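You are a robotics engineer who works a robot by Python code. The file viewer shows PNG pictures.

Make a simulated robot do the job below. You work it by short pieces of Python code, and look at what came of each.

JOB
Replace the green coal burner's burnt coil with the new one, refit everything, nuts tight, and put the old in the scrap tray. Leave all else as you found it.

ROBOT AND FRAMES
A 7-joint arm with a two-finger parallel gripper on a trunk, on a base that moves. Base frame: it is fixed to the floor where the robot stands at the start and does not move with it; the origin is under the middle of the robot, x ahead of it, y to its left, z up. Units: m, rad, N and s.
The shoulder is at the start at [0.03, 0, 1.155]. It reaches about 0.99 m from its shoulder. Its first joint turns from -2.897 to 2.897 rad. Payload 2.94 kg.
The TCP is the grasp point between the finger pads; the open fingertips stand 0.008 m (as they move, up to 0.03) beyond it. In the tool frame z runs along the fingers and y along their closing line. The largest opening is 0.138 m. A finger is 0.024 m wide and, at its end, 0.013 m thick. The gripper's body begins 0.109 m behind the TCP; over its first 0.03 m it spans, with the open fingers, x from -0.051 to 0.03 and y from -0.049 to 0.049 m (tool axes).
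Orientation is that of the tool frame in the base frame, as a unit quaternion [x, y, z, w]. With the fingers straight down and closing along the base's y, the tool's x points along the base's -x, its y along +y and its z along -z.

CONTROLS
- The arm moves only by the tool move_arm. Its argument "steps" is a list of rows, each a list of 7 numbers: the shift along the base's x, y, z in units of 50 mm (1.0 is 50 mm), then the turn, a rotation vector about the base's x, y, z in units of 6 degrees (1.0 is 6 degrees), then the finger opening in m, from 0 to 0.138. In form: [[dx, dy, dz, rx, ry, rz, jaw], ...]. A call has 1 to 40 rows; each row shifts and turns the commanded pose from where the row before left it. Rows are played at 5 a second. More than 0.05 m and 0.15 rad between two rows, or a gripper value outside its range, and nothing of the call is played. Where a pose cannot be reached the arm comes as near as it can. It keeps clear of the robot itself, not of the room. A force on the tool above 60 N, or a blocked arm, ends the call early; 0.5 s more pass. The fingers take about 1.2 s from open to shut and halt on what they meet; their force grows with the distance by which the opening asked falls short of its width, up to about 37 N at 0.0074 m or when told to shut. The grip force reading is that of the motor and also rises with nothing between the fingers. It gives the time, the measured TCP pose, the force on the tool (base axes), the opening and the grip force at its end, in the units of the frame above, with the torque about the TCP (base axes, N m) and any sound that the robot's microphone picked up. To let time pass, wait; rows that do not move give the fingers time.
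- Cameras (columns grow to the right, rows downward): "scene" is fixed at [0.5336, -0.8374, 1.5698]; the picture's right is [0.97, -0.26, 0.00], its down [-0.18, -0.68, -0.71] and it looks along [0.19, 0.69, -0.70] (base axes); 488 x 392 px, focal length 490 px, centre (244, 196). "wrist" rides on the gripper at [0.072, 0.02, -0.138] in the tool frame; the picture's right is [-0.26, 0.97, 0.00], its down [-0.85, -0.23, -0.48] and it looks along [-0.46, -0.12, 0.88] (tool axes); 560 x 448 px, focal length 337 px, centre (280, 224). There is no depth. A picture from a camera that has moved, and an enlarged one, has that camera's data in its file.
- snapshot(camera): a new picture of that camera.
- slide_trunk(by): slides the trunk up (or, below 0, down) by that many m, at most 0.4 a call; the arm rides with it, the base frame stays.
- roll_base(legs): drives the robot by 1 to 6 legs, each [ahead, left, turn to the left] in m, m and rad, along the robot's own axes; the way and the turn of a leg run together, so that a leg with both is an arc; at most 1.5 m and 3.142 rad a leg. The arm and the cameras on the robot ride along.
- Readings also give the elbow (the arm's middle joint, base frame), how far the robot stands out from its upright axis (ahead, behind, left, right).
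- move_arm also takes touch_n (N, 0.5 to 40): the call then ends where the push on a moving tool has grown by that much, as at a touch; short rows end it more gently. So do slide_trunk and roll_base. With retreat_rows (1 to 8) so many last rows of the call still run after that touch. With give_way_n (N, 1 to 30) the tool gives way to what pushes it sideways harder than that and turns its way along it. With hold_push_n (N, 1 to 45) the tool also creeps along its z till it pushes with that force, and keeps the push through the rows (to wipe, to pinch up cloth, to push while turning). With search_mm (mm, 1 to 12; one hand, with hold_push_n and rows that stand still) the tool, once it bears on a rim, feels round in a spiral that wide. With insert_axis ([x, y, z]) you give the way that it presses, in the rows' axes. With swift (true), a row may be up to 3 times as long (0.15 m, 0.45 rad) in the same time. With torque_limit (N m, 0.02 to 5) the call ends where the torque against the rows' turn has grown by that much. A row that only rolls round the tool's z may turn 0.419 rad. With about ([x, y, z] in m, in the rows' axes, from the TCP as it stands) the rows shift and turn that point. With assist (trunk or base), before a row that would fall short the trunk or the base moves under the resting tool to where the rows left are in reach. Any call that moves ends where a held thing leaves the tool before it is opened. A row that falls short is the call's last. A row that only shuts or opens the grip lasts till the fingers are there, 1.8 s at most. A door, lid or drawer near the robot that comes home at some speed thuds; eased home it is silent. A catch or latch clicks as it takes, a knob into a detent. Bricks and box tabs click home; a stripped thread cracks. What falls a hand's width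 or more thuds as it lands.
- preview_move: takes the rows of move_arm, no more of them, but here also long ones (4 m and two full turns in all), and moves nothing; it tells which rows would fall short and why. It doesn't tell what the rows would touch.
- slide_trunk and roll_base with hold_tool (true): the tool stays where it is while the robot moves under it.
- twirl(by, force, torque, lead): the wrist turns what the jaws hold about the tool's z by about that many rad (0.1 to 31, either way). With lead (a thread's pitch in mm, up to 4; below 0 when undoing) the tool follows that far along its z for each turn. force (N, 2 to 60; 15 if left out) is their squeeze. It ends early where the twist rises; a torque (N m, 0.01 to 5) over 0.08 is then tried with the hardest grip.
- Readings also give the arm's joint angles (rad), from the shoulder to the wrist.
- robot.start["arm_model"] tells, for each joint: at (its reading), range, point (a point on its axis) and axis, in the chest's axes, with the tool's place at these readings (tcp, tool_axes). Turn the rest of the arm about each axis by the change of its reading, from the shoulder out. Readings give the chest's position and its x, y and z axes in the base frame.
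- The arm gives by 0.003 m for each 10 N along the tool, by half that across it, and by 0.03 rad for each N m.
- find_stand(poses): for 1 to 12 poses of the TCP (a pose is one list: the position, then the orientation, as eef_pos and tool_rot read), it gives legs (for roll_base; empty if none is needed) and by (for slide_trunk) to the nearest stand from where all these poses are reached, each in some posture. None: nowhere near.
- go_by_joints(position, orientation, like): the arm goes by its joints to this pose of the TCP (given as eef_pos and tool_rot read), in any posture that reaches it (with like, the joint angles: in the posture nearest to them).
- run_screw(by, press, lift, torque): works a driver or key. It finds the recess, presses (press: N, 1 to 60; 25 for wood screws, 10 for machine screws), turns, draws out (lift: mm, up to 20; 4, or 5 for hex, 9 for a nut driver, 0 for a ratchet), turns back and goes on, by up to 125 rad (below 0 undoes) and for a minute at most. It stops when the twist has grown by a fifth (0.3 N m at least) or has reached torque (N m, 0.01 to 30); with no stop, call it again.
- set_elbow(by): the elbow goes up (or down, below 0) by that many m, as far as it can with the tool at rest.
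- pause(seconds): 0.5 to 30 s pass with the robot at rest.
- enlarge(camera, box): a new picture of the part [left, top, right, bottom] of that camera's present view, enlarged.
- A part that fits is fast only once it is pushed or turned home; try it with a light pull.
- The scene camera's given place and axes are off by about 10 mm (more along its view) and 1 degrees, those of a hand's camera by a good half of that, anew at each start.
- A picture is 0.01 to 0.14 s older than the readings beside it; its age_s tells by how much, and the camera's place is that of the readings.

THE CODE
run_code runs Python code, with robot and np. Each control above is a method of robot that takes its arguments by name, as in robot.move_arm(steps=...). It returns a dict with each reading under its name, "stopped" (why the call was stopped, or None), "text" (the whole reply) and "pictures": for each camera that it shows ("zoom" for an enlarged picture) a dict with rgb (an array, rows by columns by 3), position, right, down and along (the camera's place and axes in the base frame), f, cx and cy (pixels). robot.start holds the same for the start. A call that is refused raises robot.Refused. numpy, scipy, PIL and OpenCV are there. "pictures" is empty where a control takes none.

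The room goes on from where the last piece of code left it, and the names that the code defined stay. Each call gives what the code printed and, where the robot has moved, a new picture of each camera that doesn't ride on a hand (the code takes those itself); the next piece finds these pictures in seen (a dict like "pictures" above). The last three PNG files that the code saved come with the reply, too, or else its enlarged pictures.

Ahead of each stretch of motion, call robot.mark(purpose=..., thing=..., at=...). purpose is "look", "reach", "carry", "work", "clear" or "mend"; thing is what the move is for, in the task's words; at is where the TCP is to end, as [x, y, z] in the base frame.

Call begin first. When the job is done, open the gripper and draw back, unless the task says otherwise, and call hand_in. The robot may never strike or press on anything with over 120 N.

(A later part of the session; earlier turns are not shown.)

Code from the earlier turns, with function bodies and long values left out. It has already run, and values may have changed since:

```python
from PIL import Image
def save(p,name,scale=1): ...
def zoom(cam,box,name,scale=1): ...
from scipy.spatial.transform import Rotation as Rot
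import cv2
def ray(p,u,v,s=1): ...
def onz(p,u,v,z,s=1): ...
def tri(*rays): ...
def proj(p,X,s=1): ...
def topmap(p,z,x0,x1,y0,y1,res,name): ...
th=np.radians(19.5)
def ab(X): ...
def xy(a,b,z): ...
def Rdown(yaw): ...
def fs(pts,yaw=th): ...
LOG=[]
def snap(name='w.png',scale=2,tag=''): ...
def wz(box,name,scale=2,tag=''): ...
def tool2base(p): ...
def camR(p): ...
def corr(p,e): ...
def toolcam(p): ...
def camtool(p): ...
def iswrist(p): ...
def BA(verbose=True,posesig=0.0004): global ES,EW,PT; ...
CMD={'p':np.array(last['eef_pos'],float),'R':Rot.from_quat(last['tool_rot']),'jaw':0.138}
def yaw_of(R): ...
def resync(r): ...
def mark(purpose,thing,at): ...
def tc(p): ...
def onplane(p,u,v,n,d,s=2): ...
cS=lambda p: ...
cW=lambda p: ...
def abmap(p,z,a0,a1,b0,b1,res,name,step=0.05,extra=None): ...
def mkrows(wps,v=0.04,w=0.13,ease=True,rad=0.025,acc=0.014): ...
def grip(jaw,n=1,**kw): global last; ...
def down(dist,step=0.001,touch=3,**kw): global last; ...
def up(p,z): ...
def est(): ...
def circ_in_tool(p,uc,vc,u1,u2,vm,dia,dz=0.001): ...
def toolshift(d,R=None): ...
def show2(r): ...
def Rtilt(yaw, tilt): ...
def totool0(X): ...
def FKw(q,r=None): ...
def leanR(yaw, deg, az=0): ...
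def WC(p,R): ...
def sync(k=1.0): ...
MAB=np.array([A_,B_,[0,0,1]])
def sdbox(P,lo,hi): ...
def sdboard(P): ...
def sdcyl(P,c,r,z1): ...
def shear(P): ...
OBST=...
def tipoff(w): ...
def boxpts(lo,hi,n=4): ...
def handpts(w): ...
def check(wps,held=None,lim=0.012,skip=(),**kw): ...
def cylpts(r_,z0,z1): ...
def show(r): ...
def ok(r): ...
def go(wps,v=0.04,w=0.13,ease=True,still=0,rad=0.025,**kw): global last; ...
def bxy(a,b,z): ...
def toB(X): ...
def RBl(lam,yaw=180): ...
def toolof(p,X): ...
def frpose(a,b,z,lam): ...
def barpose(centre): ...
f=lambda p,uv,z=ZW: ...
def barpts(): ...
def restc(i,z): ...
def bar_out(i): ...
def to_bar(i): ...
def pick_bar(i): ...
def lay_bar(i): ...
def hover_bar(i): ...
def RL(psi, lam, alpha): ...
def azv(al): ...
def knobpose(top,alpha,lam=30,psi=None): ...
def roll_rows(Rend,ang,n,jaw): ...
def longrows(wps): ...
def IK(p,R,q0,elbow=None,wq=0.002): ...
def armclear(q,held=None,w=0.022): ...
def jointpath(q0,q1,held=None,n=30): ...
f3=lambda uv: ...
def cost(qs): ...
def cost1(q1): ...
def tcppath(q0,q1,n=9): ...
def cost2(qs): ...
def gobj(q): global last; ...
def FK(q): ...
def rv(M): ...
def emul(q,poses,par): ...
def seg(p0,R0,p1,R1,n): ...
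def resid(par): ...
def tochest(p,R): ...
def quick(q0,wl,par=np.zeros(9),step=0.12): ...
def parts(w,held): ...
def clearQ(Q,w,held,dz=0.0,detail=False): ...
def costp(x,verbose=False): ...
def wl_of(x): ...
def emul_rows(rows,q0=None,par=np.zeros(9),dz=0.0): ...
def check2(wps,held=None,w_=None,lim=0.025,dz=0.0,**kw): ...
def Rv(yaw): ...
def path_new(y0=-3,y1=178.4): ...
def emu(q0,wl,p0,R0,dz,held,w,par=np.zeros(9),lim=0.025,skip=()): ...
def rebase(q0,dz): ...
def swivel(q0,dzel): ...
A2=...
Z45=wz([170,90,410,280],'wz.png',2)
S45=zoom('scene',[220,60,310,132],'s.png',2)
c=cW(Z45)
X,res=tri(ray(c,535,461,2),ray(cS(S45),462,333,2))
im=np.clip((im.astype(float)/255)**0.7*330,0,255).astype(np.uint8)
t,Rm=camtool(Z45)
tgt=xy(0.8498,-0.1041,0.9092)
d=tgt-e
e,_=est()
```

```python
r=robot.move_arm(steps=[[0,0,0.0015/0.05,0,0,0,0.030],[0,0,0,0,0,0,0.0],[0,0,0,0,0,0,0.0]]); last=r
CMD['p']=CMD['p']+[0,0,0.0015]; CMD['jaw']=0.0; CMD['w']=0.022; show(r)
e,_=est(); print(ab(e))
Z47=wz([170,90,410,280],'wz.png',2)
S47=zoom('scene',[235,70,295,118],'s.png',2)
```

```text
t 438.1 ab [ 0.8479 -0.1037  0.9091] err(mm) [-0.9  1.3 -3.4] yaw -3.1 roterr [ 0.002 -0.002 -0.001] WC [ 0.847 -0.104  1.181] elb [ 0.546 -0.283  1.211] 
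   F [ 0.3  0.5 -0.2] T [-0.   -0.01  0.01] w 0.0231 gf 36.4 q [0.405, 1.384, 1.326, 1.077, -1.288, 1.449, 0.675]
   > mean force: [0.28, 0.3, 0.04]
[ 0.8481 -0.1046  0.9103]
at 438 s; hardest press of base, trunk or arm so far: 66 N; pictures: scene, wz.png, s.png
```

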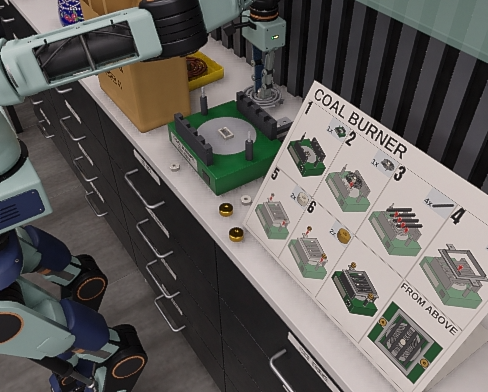

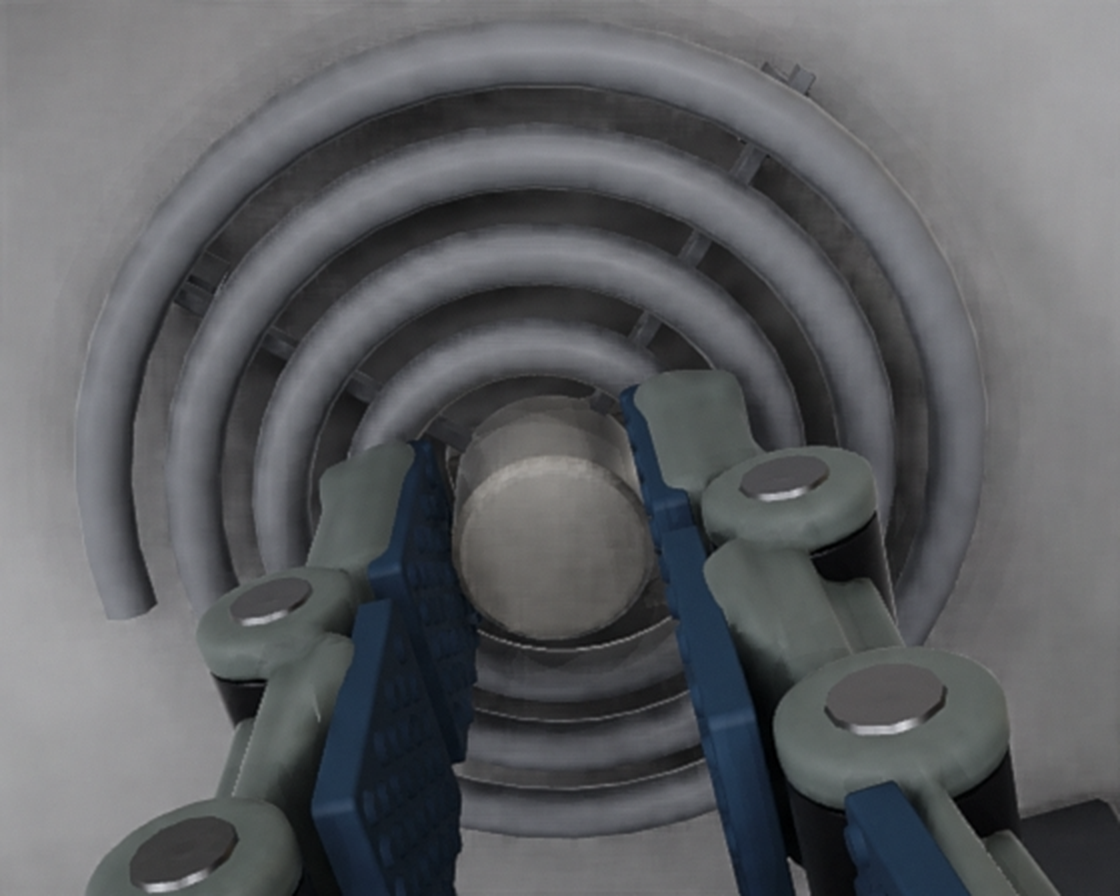

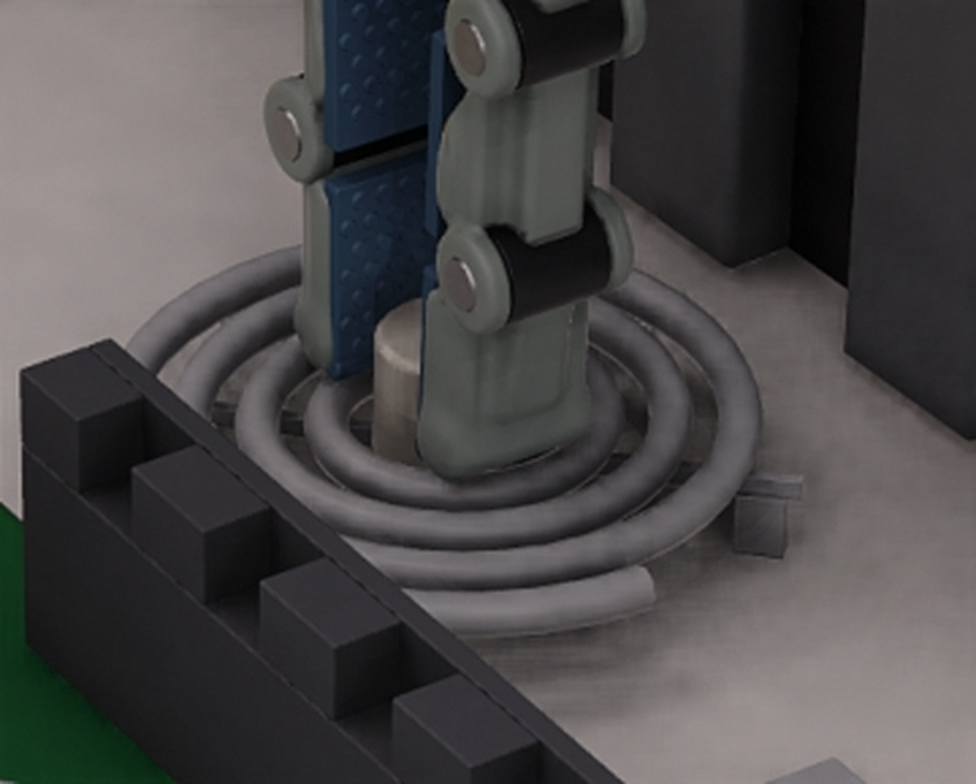

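```python
c=cW(Z47); KT=toolof(Z47,onz(c,554,552,0.8905,2)); print('knob top in tool',np.round(KT*1000,1))
t47,R47=camtool(Z47); print(ab(t47))
OBST.pop('newcoil',None)
dzc=KT[2]-0.018
NEWP=np.vstack([cylpts(0.058,0.033,0.042),cylpts(0.035,0.033,0.042),np.array([(rr*np.cos(t),rr*np.sin(t),z) for t in np.arange(4)*np.pi/2+np.pi/4 for z in (0.04,0.05) for rr in (0.057,0.05)]),np.array([(sx*0.007,sy*0.013,0.05) for sx in(1,-1) for sy in (1,-1)])])+[KT[0],KT[1],dzc]
q0=np.array(last['joint angles'])
Rend=Rv(177.1)
pend=bxy(0,0,0.992)-Rend.apply([KT[0],KT[1],0]); print(ab(pend))
def mkpath(x):
    x=x.reshape(-1,6); wl=[(up(CMD['p'],0.922),CMD['R'])]
    for a,b,z,l,az,yaw in x: wl.append((xy(a,b,z),leanR(yaw*300,l*300,az*300)))
    wl.append((pend,Rend)); return wl
x0=np.array([[0.835,-0.11,0.97,22/300,10/300,20/300],[0.80,-0.14,1.02,33/300,10/300,50/300],[0.735,-0.19,1.035,24/300,5/300,100/300],[0.668,-0.228,1.02,6/300,0,155/300]]).ravel()
def cost(x,detail=False):
    wl=mkpath(x); Q=quick(q0,wl,step=0.1)
    c=clearQ(Q[2:],0.023,NEWP,0,True)
    need={'shelf':0.024,'vases':0.024,'counter':0.008,'wall':0.016}
    J=sum(max(0,need.get(k[1],0.02)-v[0])**2 for k,v in c.items())*1e4
    P=np.array([w[0] for w in wl]); L=np.linalg.norm(np.diff(P,axis=0),axis=1).sum()
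    Aang=sum((wl[i+1][1]*wl[i][1].inv()).magnitude() for i in range(len(wl)-1))
    J+=L*1.0+Aang*0.15+10*max(0,0.45-Q[:,5].min())
    if detail: print(round(J,3),round(L,3),round(Aang,2),np.round(Q[-1],2),np.round(Q.min(0),1),{f'{k[0]}-{k[1]}':(round(v[0]*1000),v[1]) for k,v in c.items() if v[0]<0.025})
    return J
cost(x0,True)
import time
t0=time.time(); rng=np.random.default_rng(0); xb=x0.copy(); Jb=cost(xb); n=0
sig=np.tile([0.006,0.008,0.005,0.008,0.02,0.02],4)
while time.time()-t0<40:
    x=xb+sig*rng.normal(size=24)*(rng.random(24)<0.3); J=cost(x); n+=1
    if J<Jb: xb,Jb=x,J
print(n); cost(xb,True); print(np.round(xb.reshape(-1,6)*[1,1,1,300,300,300],3))
```

```text
knob top in tool [-2.  -0.2 20.6]
[ 0.8483 -0.1053  0.9111]
[ 0.6614 -0.2342  0.992 ]
10.87 0.309 3.42 [ 1.1   1.25  1.62  1.89 -1.26  1.51 -2.31] [ 0.4  1.1  1.3  1.1 -1.7  1.  -2.3] {'fore-shelf': (9, 35), 'link7-shelf': (20, 34), 'WC-shelf': (9, 35), 'held-fwall': (7, 35), 'held-bwall': (0, 15), 'held-studB': (19, 28), 'held-wall': (18, 1), 'held-counter': (16, 0)}
402
8.668 0.323 3.41 [ 1.1   1.27  1.63  1.89 -1.27  1.53 -2.3 ] [ 0.4  1.1  1.3  1.1 -1.7  1.  -2.3] {'fore-shelf': (9, 36), 'link7-shelf': (21, 36), 'WC-shelf': (9, 36), 'fore-vases': (25, 8), 'WC-vases': (25, 8), 'held-fwall': (7, 36), 'held-bwall': (7, 36), 'held-wall': (20, 0), 'held-counter': (15, 0)}
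[[  0.826  -0.116   0.962  19.067  16.953  20.68 ]
 [  0.796  -0.164   1.029  33.164   5.391  51.344]
 [  0.741  -0.195   1.041  22.577   4.951  94.225]
 [  0.659  -0.238   1.02    7.764   2.593 141.379]]
at 438 s; hardest press of base, trunk or arm so far: 66 N; pictures: none, as the robot has not moved
```

```python
PLUG=np.array([KT[0],KT[1],KT[2]+0.0315])   # plug bottom in tool frame
def plugpose(z,lam,da=0,db=0,yaw=177.1):
    R=leanR(yaw,lam,0); return bxy(da,db,z)-R.apply(PLUG),R
X=xb.reshape(-1,6)*[1,1,1,300,300,300]
wl=[(up(CMD['p'],0.922),None,None,0.008),
    (xy(0.827,-0.116,0.964),leanR(20,19,15),None,0.03),
    (xy(0.797,-0.163,1.030),leanR(51,33,5),None,0.03),
    (xy(0.741,-0.195,1.042),leanR(95,23,4),None,0.03),
    (xy(0.675,-0.229,1.032),leanR(150,10,0),None,0.03),
    plugpose(0.968,6)+(None,0.02)]
rows=check2(wl,NEWP,0.023,lim=0.028)
sv=dict(CMD); 
Q=emul_rows(rows)
Q2=emu(Q[-1],[plugpose(0.932,2),plugpose(0.922,0),plugpose(0.9135,0)],None,None,0,NEWP,0.023)
```

```text
28 rows q [ 1.18  1.23  1.71  1.98 -1.28  1.49 -2.27] elb [ 0.365 -0.468  1.283] minq2 1.11 dq 0.08 {'fore-shelf': (10, 8), 'link7-shelf': (22, 8), 'WC-shelf': (10, 8), 'fore-vases': (23, 7), 'WC-vases': (23, 7), 'held-fwall': (12, 27), 'held-bwall': (8, 13), 'held-studB': (26, 22), 'held-wall': (19, 0), 'block-wall': (25, 0), 'held-counter': (5, 0), 'finger-counter': (27, 0)}
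28 rows q [ 1.19  1.17  1.67  1.98 -1.24  1.42 -2.29] elb [ 0.36  -0.462  1.304] minq2 1.12 dq 0.08 {'fore-shelf': (10, 8), 'link7-shelf': (22, 8), 'WC-shelf': (10, 8), 'fore-vases': (23, 7), 'WC-vases': (23, 7), 'held-fwall': (12, 27), 'held-bwall': (8, 13), 'held-studB': (26, 22), 'held-wall': (19, 0), 'block-wall': (25, 0), 'held-counter': (5, 0), 'finger-counter': (27, 0)}
every row is in reach
  q [ 1.1   1.3   1.58  1.91 -1.31  1.49 -2.29] elb [ 0.393 -0.461  1.257] qmin [ 1.1  1.3  1.6  1.9 -1.3  1.5 -2.3] qmax [ 1.2  1.3  1.7  2.  -1.3  1.5 -2.3] dq 0.04 6 {'fore-shelf': (22, 3), 'WC-shelf': (22, 3), 'held-base': (4, 5), 'held-fwall': (7, 0), 'held-bwall': (7, 5)}
at 438 s; hardest press of base, trunk or arm so far: 66 N; pictures: scene
```

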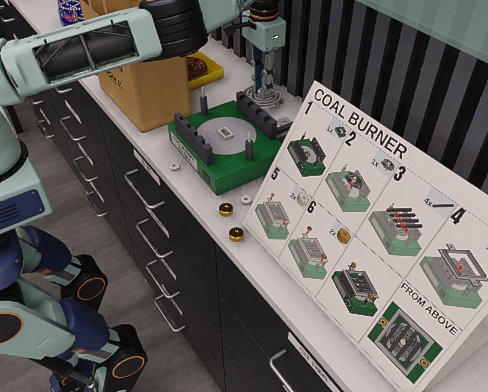

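```python
from scipy.optimize import minimize
names_,P_,rr__=parts(0.023,NEWP); nP=len(P_); names_=names_[:nP]; rr__=rr__[:nP]
keep=np.isin(names_,['held','cam','WC','link7','block']); Pk=P_[keep]; rk=rr__[keep]; nk=names_[keep]
pe,Re_=plugpose(0.970,6)
def mkpath2(x):
    x=x.reshape(-1,6); wl=[(up(CMD['p'],0.924),CMD['R'])]
    for a,b,z,l,az,yaw in x: wl.append((xy(a,b,z),leanR(yaw*300,l*300,az*300)))
    wl.append((pe,Re_)); return wl
fr_=np.linspace(0,1,7)[1:]
def cost2(x,detail=False):
    wl=mkpath2(x); A=[];L=0;Aa=0
    for (p1,R1),(p2,R2) in zip(wl[:-1],wl[1:]):
        rv_=(R2*R1.inv()).as_rotvec(); M=(Rot.from_rotvec(fr_[:,None]*rv_)*R1).as_matrix()
        A.append(np.einsum('nij,mj->nmi',M,Pk)+(p1+(p2-p1)*fr_[:,None])[:,None]); L+=np.sum((p2-p1)**2); Aa+=np.sum(rv_**2)
    A=np.vstack(A)@MAB.T; n,m,_=A.shape; J=0; out={}
    for o,need in (('shelf',0.024),('bwall',0.02),('fwall',0.014),('studB',0.02),('studA',0.02),('wall',0.017),('counter',0.012),('bag',0.03),('base',0.02),('bars',0.02)):
        d=(OBST[o](A.reshape(-1,3)).reshape(n,m)-rk).min(1); J+=np.sum(np.maximum(0,need-d)**2)*1e4; out[o]=(round(d.min()*1000),int(d.argmin()))
    J+=L*8+Aa*0.15
    if detail: print(round(J,3),out)
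    return J
x1=np.array([[0.835,-0.11,0.95,14/300,15/300,10/300],[0.82,-0.125,0.985,28/300,15/300,30/300],[0.795,-0.163,1.03,34/300,5/300,55/300],[0.741,-0.195,1.045,24/300,4/300,95/300],[0.68,-0.229,1.035,11/300,0,145/300]]).ravel()
cost2(x1,True)
s=minimize(cost2,x1,method='L-BFGS-B',options=dict(maxiter=60,eps=2e-4,maxfun=3500)); cost2(s.x,True)
X=s.x.reshape(-1,6)*[1,1,1,300,300,300]; print(np.round(X,3))
wl=[(p,R,None,0.03) for p,R in mkpath2(s.x)]; wl[0]=wl[0][:3]+(0.008,)
rows=check2(wl,NEWP,0.023,lim=0.028,rad=0.012)
```

```text
3.935 {'shelf': (19, 14), 'bwall': (10, 20), 'fwall': (13, 35), 'studB': (29, 27), 'studA': (33, 35), 'wall': (19, 0), 'counter': (15, 0), 'bag': (42, 5), 'base': (39, 6), 'bars': (61, 2)}
0.42 {'shelf': (24, 14), 'bwall': (20, 18), 'fwall': (13, 35), 'studB': (20, 30), 'studA': (33, 35), 'wall': (22, 0), 'counter': (16, 0), 'bag': (48, 3), 'base': (21, 7), 'bars': (47, 7)}
[[  0.819  -0.126   0.955  14.091  12.479  17.81 ]
 [  0.799  -0.143   0.993  28.796   6.272  40.99 ]
 [  0.785  -0.158   1.043  33.539   6.907  68.658]
 [  0.742  -0.187   1.053  24.686   7.398 102.209]
 [  0.696  -0.21    1.04   15.313   3.315 138.196]]
28 rows q [ 1.18  1.22  1.7   1.98 -1.27  1.47 -2.27] elb [ 0.363 -0.466  1.289] minq2 1.11 dq 0.09 {'fore-shelf': (23, 6), 'link7-shelf': (26, 16), 'WC-shelf': (24, 10), 'held-base': (21, 5), 'held-fwall': (13, 27), 'held-bwall': (19, 13), 'held-studB': (20, 23), 'held-wall': (19, 0), 'block-wall': (24, 0), 'held-counter': (5, 0), 'finger-counter': (27, 0)}
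28 rows q [ 1.19  1.16  1.67  1.98 -1.23  1.42 -2.29] elb [ 0.359 -0.461  1.307] minq2 1.11 dq 0.09 {'fore-shelf': (23, 6), 'link7-shelf': (26, 16), 'WC-shelf': (24, 10), 'held-base': (21, 5), 'held-fwall': (13, 27), 'held-bwall': (19, 13), 'held-studB': (20, 23), 'held-wall': (19, 0), 'block-wall': (24, 0), 'held-counter': (5, 0), 'finger-counter': (27, 0)}
every row is in reach
at 438 s; hardest press of base, trunk or arm so far: 66 N; pictures: scene
```

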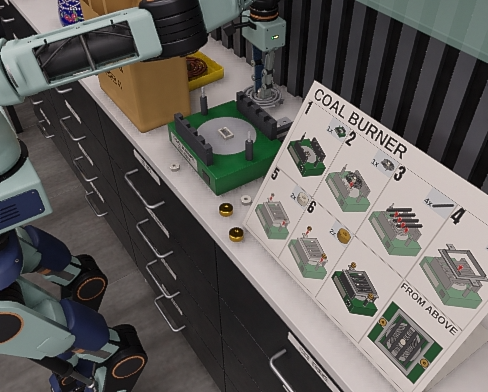

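```python
mark('carry','new coil to the burner socket',plugpose(0.9135,0)[0])
print(len(mkrows(wl,0.04,0.105,True,0.012)[0]))
r=go(wl,w=0.105,rad=0.012,still=1)
W48=snap('w.png',2)
Z48=wz([170,90,410,280],'wz.png',2)
S48=zoom('scene',[185,80,275,152],'s.png',2)
```

```text
34
t 445.3 ab [ 0.6572 -0.2328  1.0204] err(mm) [ 1.3  1.4 -1.6] yaw -182.7 roterr [0.001 0.001 0.004] WC [ 0.629 -0.233  1.291] elb [ 0.367 -0.465  1.287] 
   F [-0.6  0.2 -1.5] T [-0.03 -0.02  0.01] w 0.0231 gf 36.6 q [1.176, 1.21, 1.705, 1.976, -1.26, 1.475, -2.278]
at 445 s; hardest press of base, trunk or arm so far: 66 N; pictures: scene, w.png, wz.png, s.png
```

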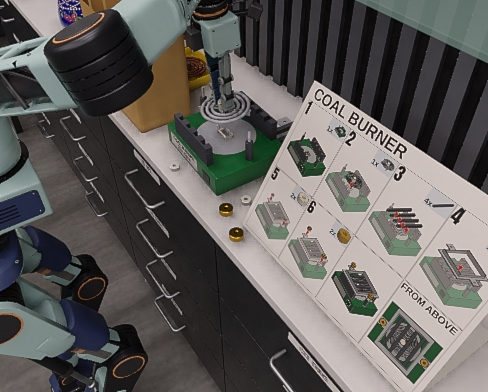

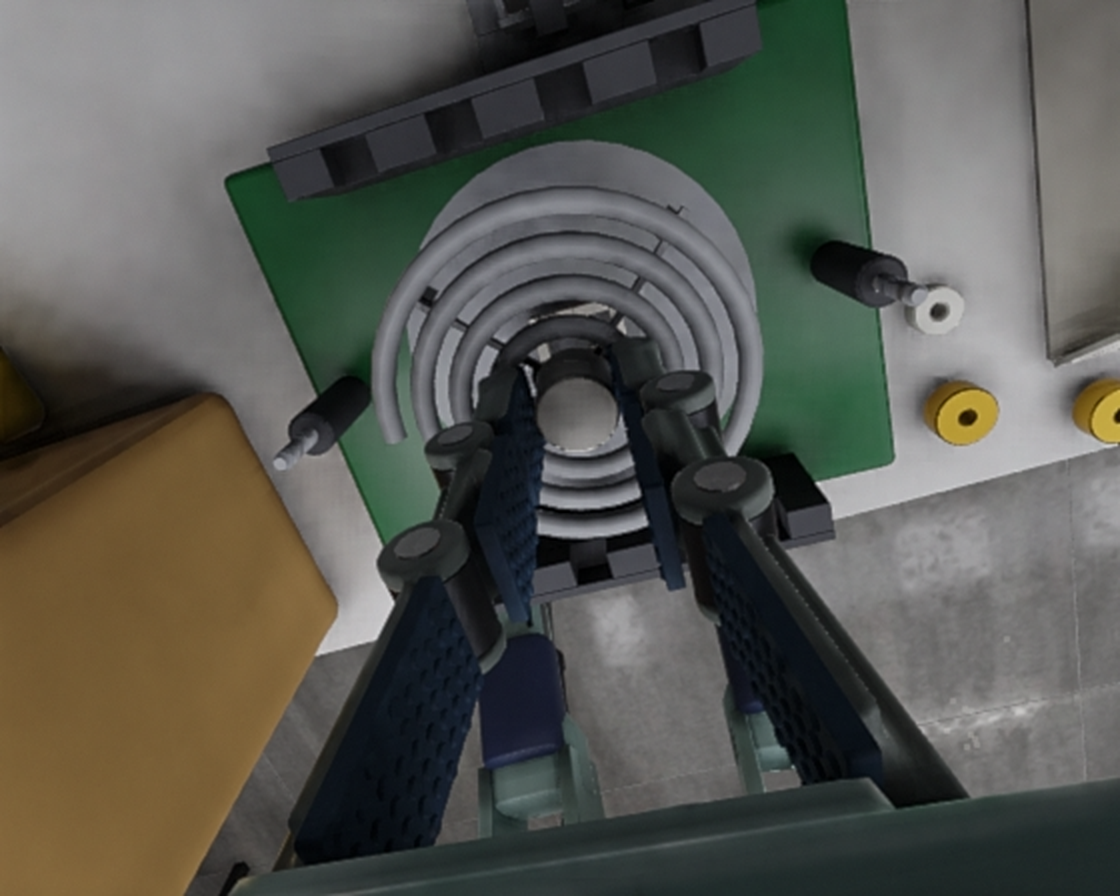

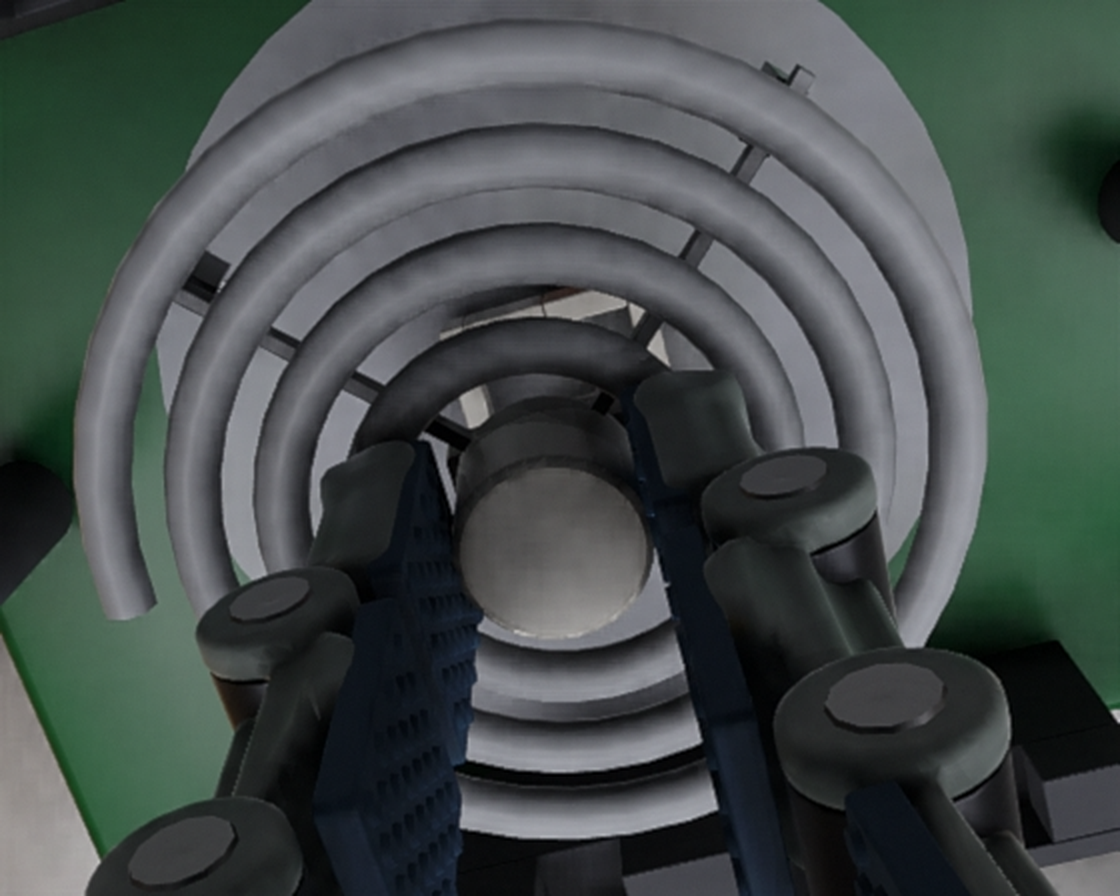

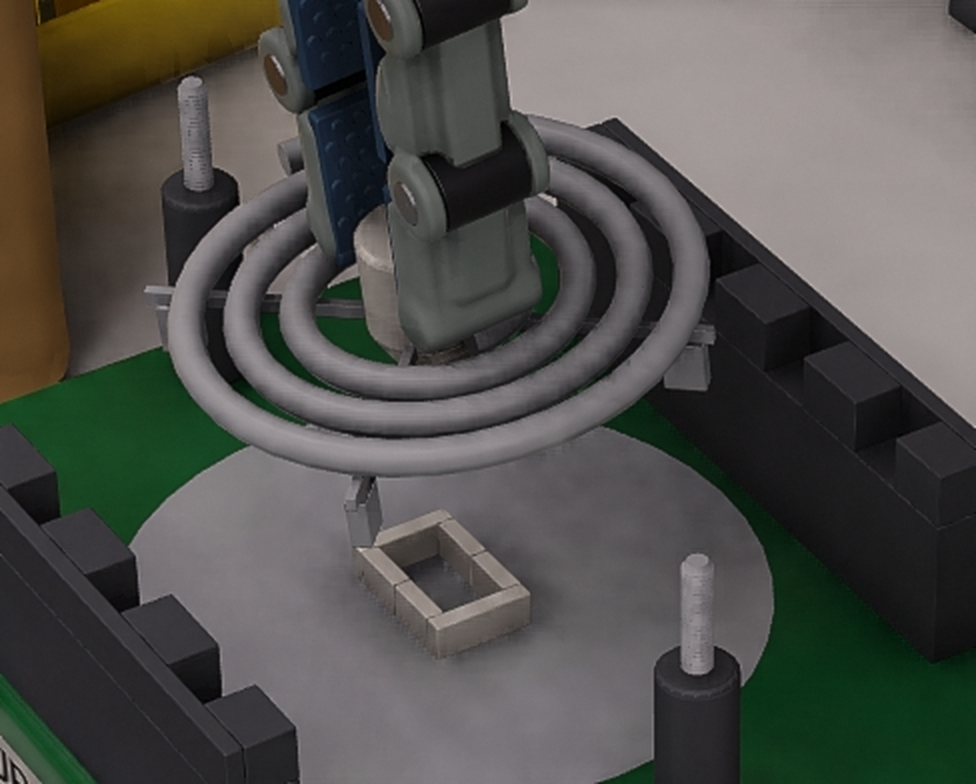

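```python
ZA=wz([400,110,500,190],'za.png',2); ZB=wz([110,175,210,255],'zb.png',2)
for nm,Z in (('nutA',ZA),('nutB',ZB)):
    print(nm,proj(cW(Z),up(PT[nm],0.983),2),proj(cW(Z),up(PT[nm],0.960),2))
print('socket in scene',proj(cS(S48),bxy(0,0,0.920),2), [np.round(proj(cS(S48),bxy(sa*0.011,sb*0.017,0.920),2)) for sa in(1,-1) for sb in (1,-1)])
print('knob',proj(cS(S48),camtool(Z48)[0]+camtool(Z48)[1]@KT,2))
```

```text
nutA [642.7807 440.9453] [448.4525 362.1873]
nutB [332.3492 637.7961] [491.6107 481.543 ]
socket in scene [441.0373 576.3755] [array([445., 515.]), array([533., 602.]), array([350., 551.]), array([437., 639.])]
knob [414.7469 243.8701]
at 445 s; hardest press of base, trunk or arm so far: 66 N; pictures: za.png, zb.png
```

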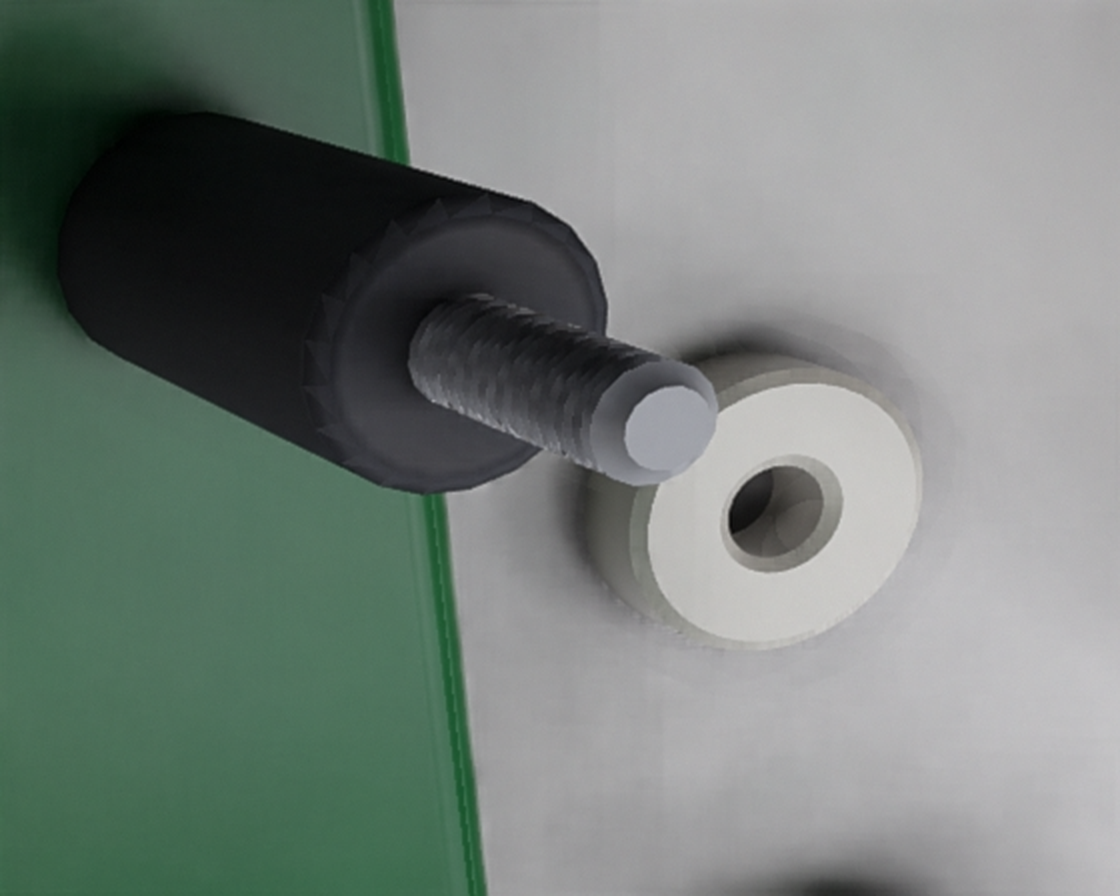

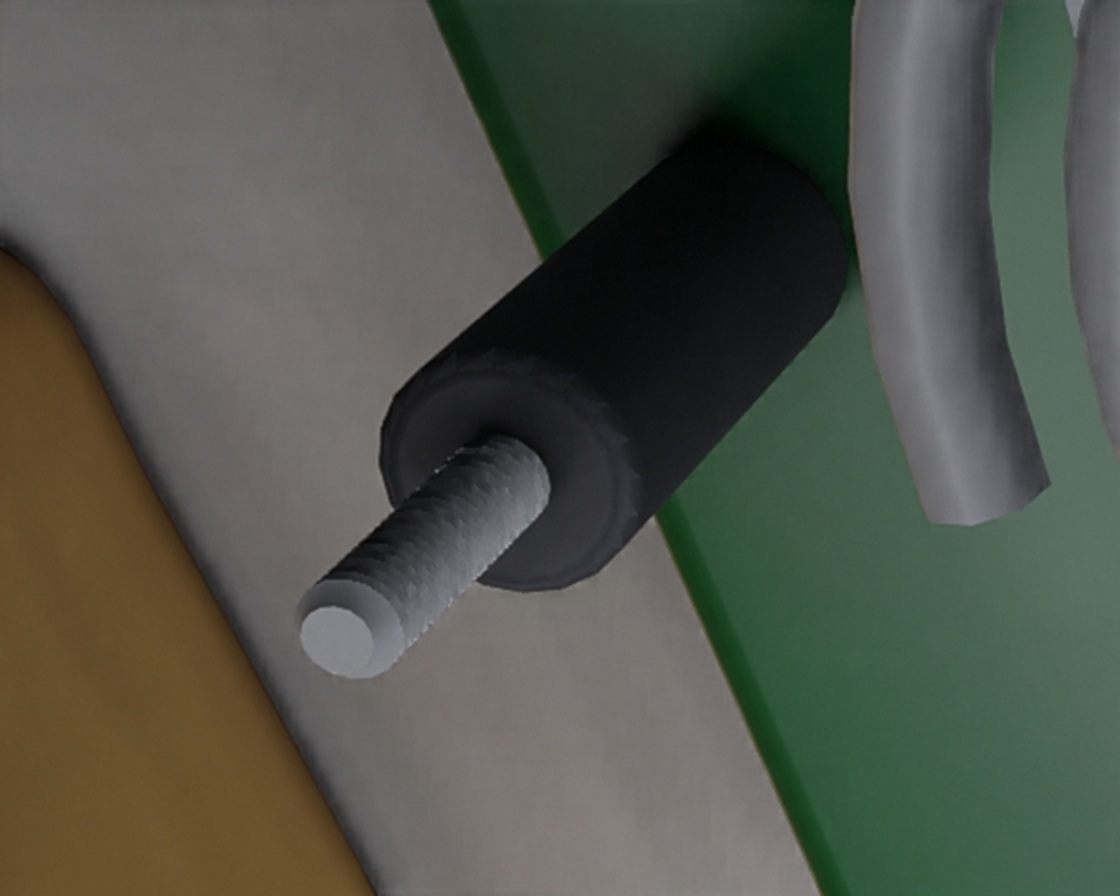

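```python
def studs(ZA,uA,ZB,uB):
    from scipy.optimize import brentq
    f=lambda z: np.linalg.norm(onz(cW(ZA),*uA,z,2)-onz(cW(ZB),*uB,z,2))-0.188
    z=brentq(f,0.95,1.01); a=onz(cW(ZA),*uA,z,2); b=onz(cW(ZB),*uB,z,2); d=ab(b-a)
    print('z',round(z,4),'A',ab(a),'B',ab(b),'mid',ab((a+b)/2),'yaw %.2f'%np.degrees(np.arctan2(-d[0],d[1]))); return a,b
a_,b_=studs(ZA,(668,428),ZB,(337,640))
for z in (0.983,): print(ab(onz(cW(ZA),668,428,z,2)),ab(onz(cW(ZB),337,640,z,2)))
t,Rm=camtool(ZA); print('tool',ab(t),'plug',ab(t+Rm@PLUG),'cmd plug',ab(CMD['p']+CMD['R'].apply(PLUG)),'yaw',np.degrees(yaw_of(Rot.from_matrix(Rm))-th))
print(ab(onz(cS(S48),442,572,0.920,2)))
```

```text
z 0.984 A [ 0.6572 -0.3287  0.984 ] B [ 0.6621 -0.1408  0.984 ] mid [ 0.6597 -0.2347  0.984 ] yaw -1.50
[ 0.6569 -0.3291  0.983 ] [ 0.6619 -0.1402  0.983 ]
tool [ 0.6566 -0.2339  1.0195] plug [ 0.6598 -0.2335  0.9674] cmd plug [ 0.6593 -0.234   0.97  ] yaw -182.7618093303295
[ 0.6603 -0.2329  0.92  ]
at 445 s; hardest press of base, trunk or arm so far: 66 N; pictures: none, as the robot has not moved
```

```python
p1,R1=plugpose(0.945,3,0,-0.0008); p2,R2=plugpose(0.930,0.0,0,-0.0008)
wl=[(p1,R1,None,0.012),(p2,R2,None,0.008)]
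rows=check2(wl,NEWP,0.023,lim=0.025)
r=go(wl,still=2)
W49=snap('w.png',2)
def studzooms(zt=0.983):
    p=LOG[-1]; out=[]
    for nm,fn in (('nutA','za.png'),('nutB','zb.png')):
        u,v=proj(cW(p),up(PT[nm],zt)); u=int(np.clip(u,50,510)); v=int(np.clip(v,40,408))
        out.append(wz([u-50,v-40,u+50,v+40],None))
    im=np.hstack([o['rgb'] for o in out]); Image.fromarray(im).save('zz.png')
    print([np.round(proj(cW(o),up(PT[nm],zt)),1) for o,nm in zip(out,('nutA','nutB'))])
    return out
ZA,ZB=studzooms()
S49=zoom('scene',[195,100,260,152],'s.png',2)
```

```text
5 rows q [ 1.1   1.26  1.6   1.9  -1.27  1.5  -2.31] elb [ 0.39  -0.458  1.27 ] minq2 1.22 dq 0.01 {'fore-shelf': (16, 4), 'WC-shelf': (16, 4), 'held-base': (21, 4), 'held-fwall': (7, 2), 'held-bwall': (7, 4)}
5 rows q [ 1.1   1.22  1.56  1.9  -1.24  1.45 -2.32] elb [ 0.388 -0.454  1.284] minq2 1.21 dq 0.02 {'fore-shelf': (16, 4), 'WC-shelf': (16, 4), 'held-base': (20, 4), 'held-fwall': (7, 2), 'held-bwall': (7, 4)}
every row is in reach
t 446.8 ab [ 0.6615 -0.2353  0.9804] err(mm) [ 0.1 -0.3 -1.7] yaw -182.7 roterr [ 0.005 -0.005  0.003] WC [ 0.66  -0.236  1.252] elb [ 0.388 -0.461  1.267] 
   F [-0.1 -0.5 -1.1] T [-0.01 -0.01 -0.02] w 0.0231 gf 36.8 q [1.103, 1.262, 1.606, 1.899, -1.267, 1.501, -2.311]
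   > mean force: [0.22, -0.13, -1.85]
[array([283.2, 224.2]), array([285.2, 224.5])]
at 447 s; hardest press of base, trunk or arm so far: 66 N; pictures: scene, w.png, zz.png, s.png
```

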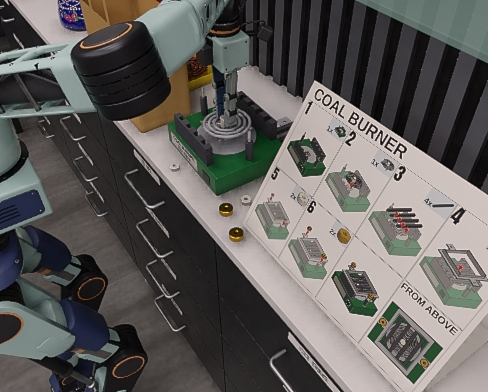

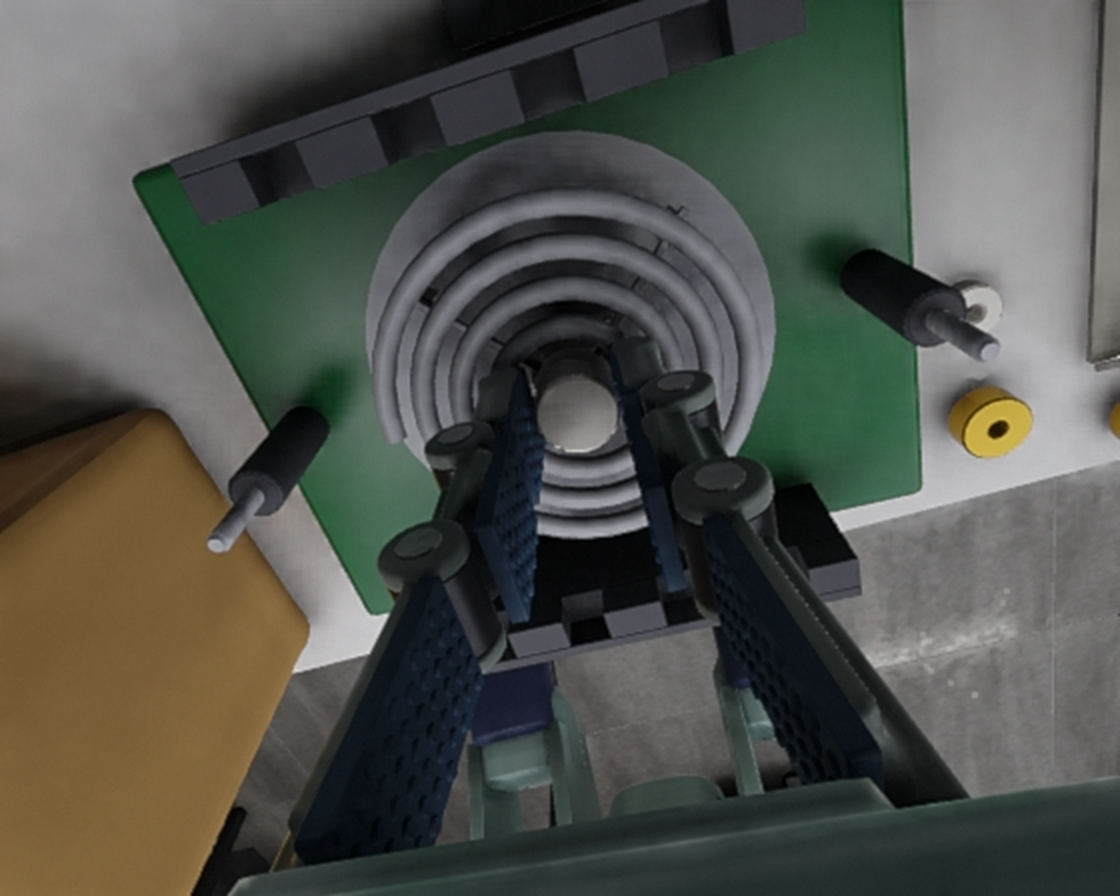

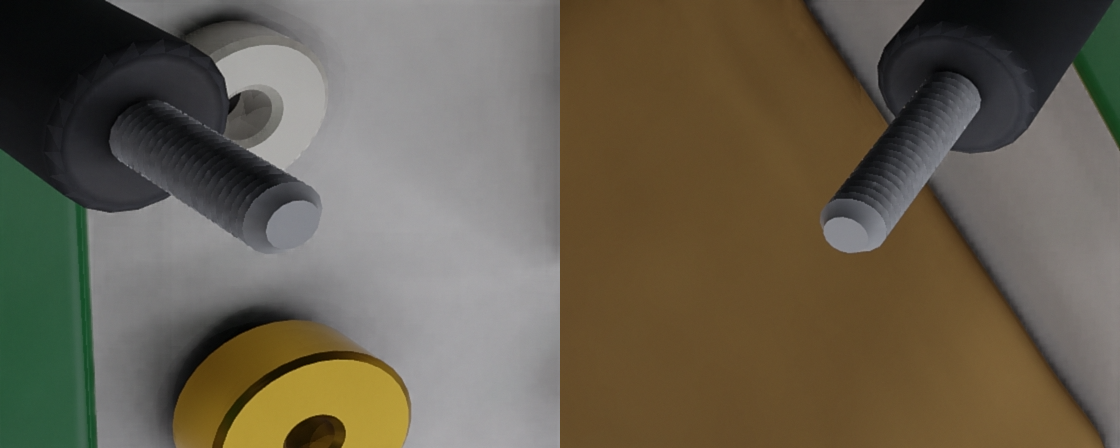

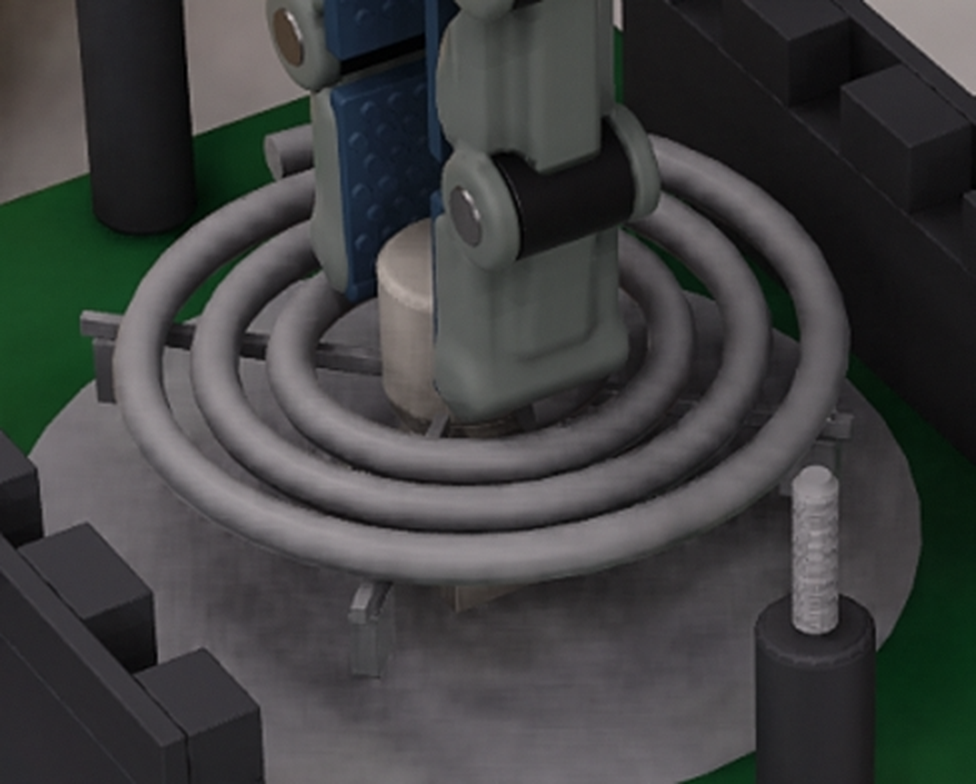

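```python
s2=lambda u,v:(2*u+0.5,2*v+0.5)
a_,b_=studs(ZA,s2(291.5,224),ZB,s2(845.5-560,235))
t,Rm=camtool(ZA); print('tool',ab(t),'plug',ab(t+Rm@PLUG),'yaw',np.degrees(yaw_of(Rot.from_matrix(Rm))-th),ab(Rm[:,2]))
# held coil: centre from the cross, in tool frame
Z49=wz([170,90,410,280],None)
im=abmap(cW(Z49),t[2]-KT[2]-0.0205,0.595,0.725,-0.299,-0.169,0.00013,None,step=0.02)
im=np.clip((im.astype(float)/255)**0.7*330,0,255).astype(np.uint8)
m=ab((a_+b_)/2); cx_=(-0.169-m[1])/0.00013; cy_=(0.725-m[0])/0.00013
for ang in (45-1.55,-45-1.55):
    dx,dy=-np.sin(np.radians(ang)),-np.cos(np.radians(ang))
    cv2.line(im,(int(cx_-480*dx),int(cy_-480*dy)),(int(cx_+480*dx),int(cy_+480*dy)),(255,0,0),1)
Image.fromarray(im).save('m.png')
```

```text
z 0.9839 A [ 0.657  -0.3281  0.9839] B [ 0.6615 -0.1401  0.9839] mid [ 0.6592 -0.2341  0.9839] yaw -1.37
tool [ 0.6604 -0.236   0.9806] plug [ 0.6583 -0.2355  0.9285] yaw -182.75461937458053 [-0.0017  0.0045 -1.    ]
at 447 s; hardest press of base, trunk or arm so far: 66 N; pictures: m.png
```

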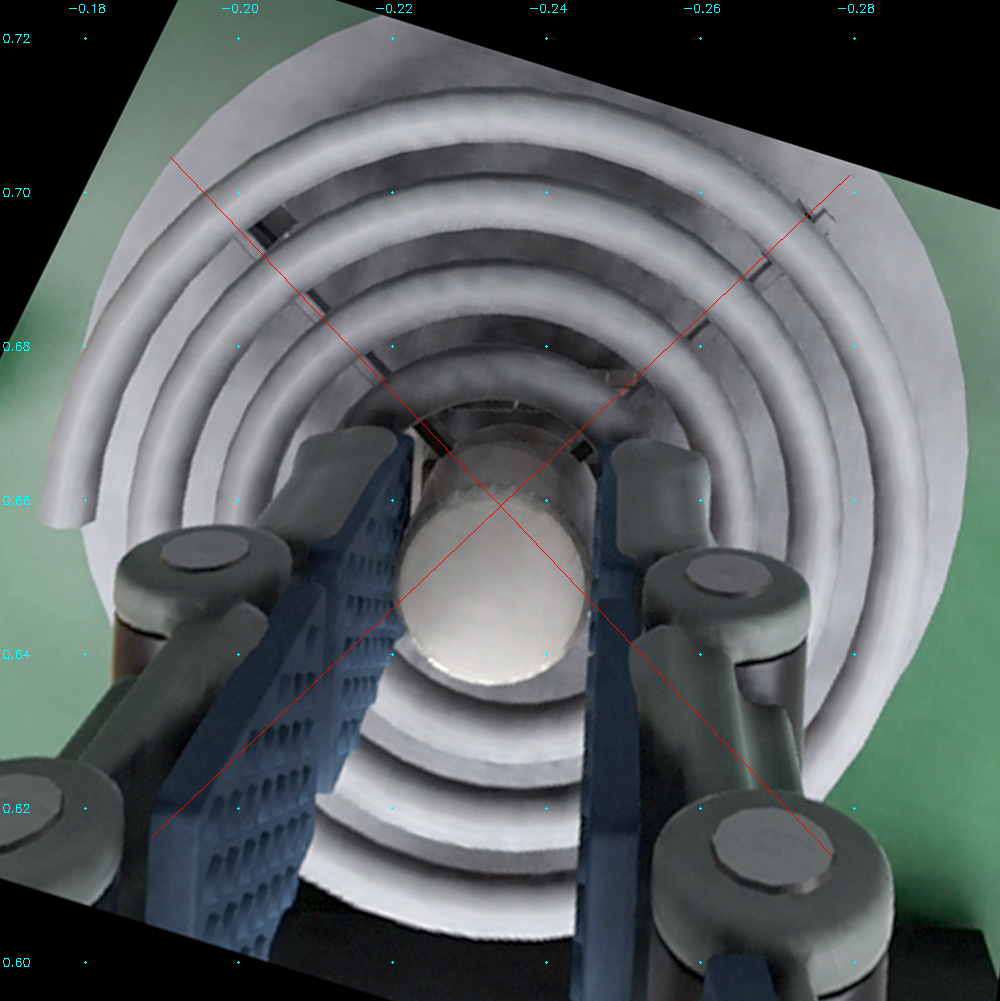

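```python
mark('work','new coil: plug into the socket',plugpose(0.9135,0)[0])
d=xy(0.0009,0.0013,-0.004)
rows=[list(d/2/0.05)+[0,0,0,0.0]]*2+[[0,0,-0.001/0.05,0,0,0,0.0]]*16
r=robot.move_arm(steps=rows,touch_n=4); last=r; CMD['p']=CMD['p']+d+[0,0,-0.016]; show(r)
if r['stopped']: CMD['p'][2]=est()[0][2]
W50=snap('w.png',2); t,Rm=camtool(W50); print('plug',ab(t+Rm@PLUG),'knob top',ab(t+Rm@KT))
S50=zoom('scene',[195,100,260,152],'s.png',2)
```

```text
t 449.1 ab [ 0.6634 -0.2324  0.9701] err(mm) [1.1 1.4 8. ] yaw -182.7 roterr [ 0.005 -0.003  0.003] WC [ 0.662 -0.233  1.242] elb [ 0.395 -0.459  1.263] 
   F [-2.  -0.2 -0.8] T [0.03 0.04 0.03] w 0.0231 gf 36.3 q [1.094, 1.271, 1.585, 1.902, -1.279, 1.485, -2.304]
   > stopped in row 9: the force on the tool changed by as much as was asked; the commanded pose now lies on the row's line, as far along as the tool got
plug [ 0.6606 -0.2329  0.9197] knob top [ 0.6606 -0.233   0.9512]
at 449 s; hardest press of base, trunk or arm so far: 66 N; pictures: scene, w.png, s.png
```

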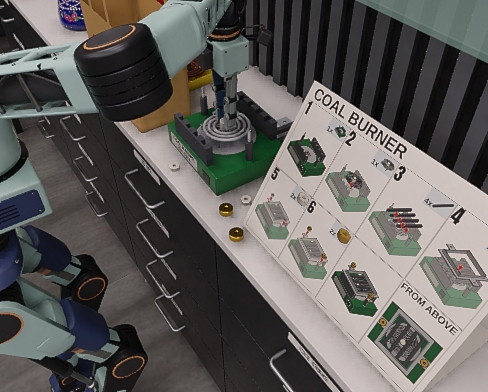

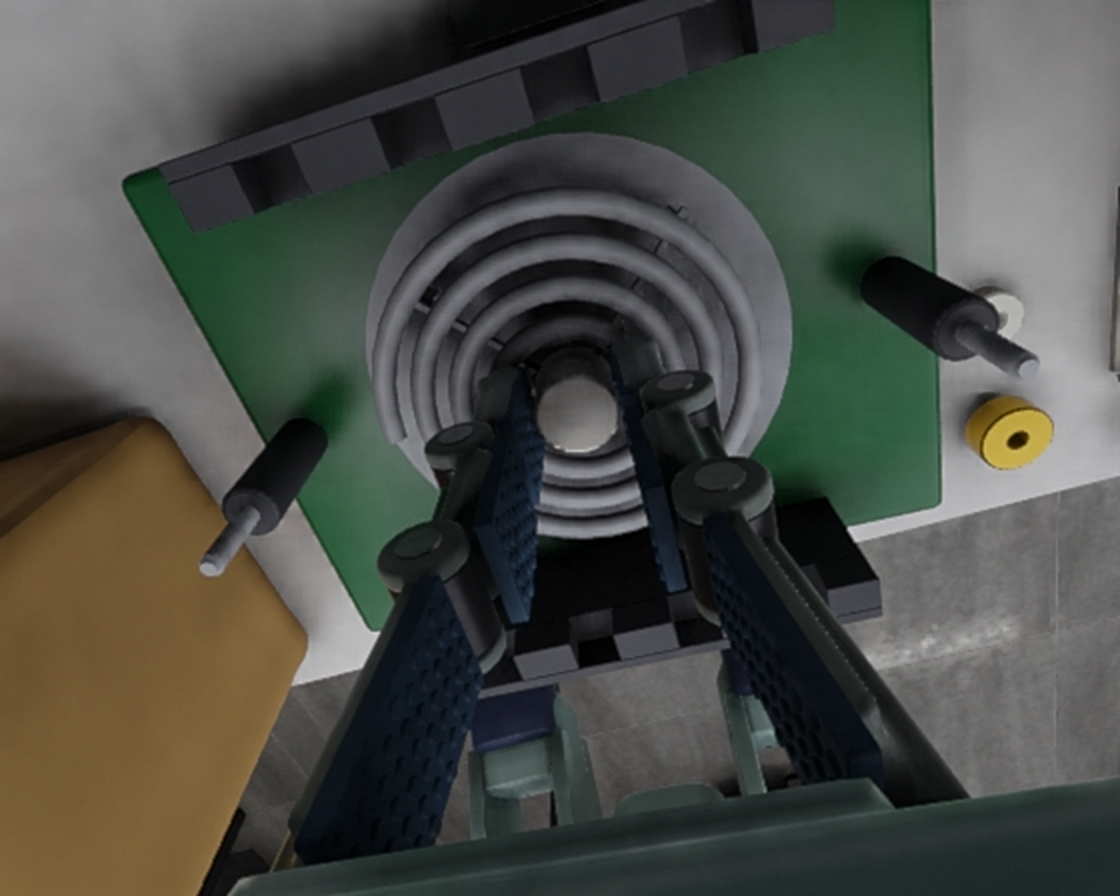

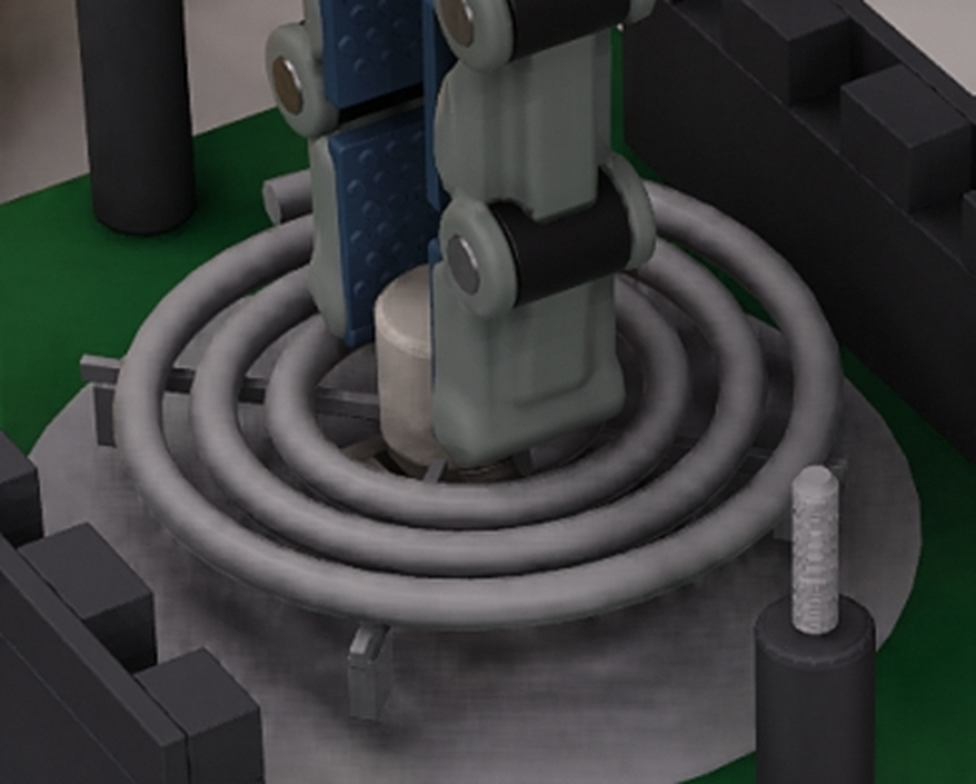

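```python
ZA,ZB=studzooms()
def tipfind(Z,guess=None,thr=None):
    im=Z['rgb'].astype(float); g=cv2.GaussianBlur(im.mean(2),(0,0),1.2)
    u0,v0=guess if guess is not None else (280,224)
    # flat tip: most uniform bright bluish disc near the guess
    best=None
    yy,xx=np.mgrid[:g.shape[0],:g.shape[1]]
    sd=np.sqrt(np.maximum(cv2.blur(g*g,(21,21))-cv2.blur(g,(21,21))**2,0)); bl=cv2.blur(im[...,2]-im[...,0],(21,21))
    sc=cv2.blur(g,(21,21))-8*sd+3*bl; sc[(xx-u0)**2+(yy-v0)**2>45**2]=-1e9
    v,u=np.unravel_index(sc.argmax(),sc.shape)
    m=(np.abs(g-g[v,u])<7).astype(np.uint8); n,lab=cv2.connectedComponents(m); mm=lab==lab[v,u]
    return xx[mm].mean(),yy[mm].mean(),mm.sum()
fa=tipfind(ZA); fb=tipfind(ZB); print(fa,fb)
a_,b_=studs(ZA,s2(*fa[:2]),ZB,s2(*fb[:2]))
t,Rm=camtool(ZA); print('plug',ab(t+Rm@PLUG))
```

```text
[array([289.6, 224.2]), array([283.4, 224.1])]
(np.float64(191.51434475085432), np.float64(229.46459508861162), np.int64(12583)) (np.float64(277.4131299734748), np.float64(228.34018567639257), np.int64(1508))
z 0.9785 A [ 0.6557 -0.3233  0.9785] B [ 0.6593 -0.1354  0.9785] mid [ 0.6575 -0.2293  0.9785] yaw -1.08
plug [ 0.6606 -0.2329  0.9197]
at 449 s; hardest press of base, trunk or arm so far: 66 N; pictures: zz.png
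```

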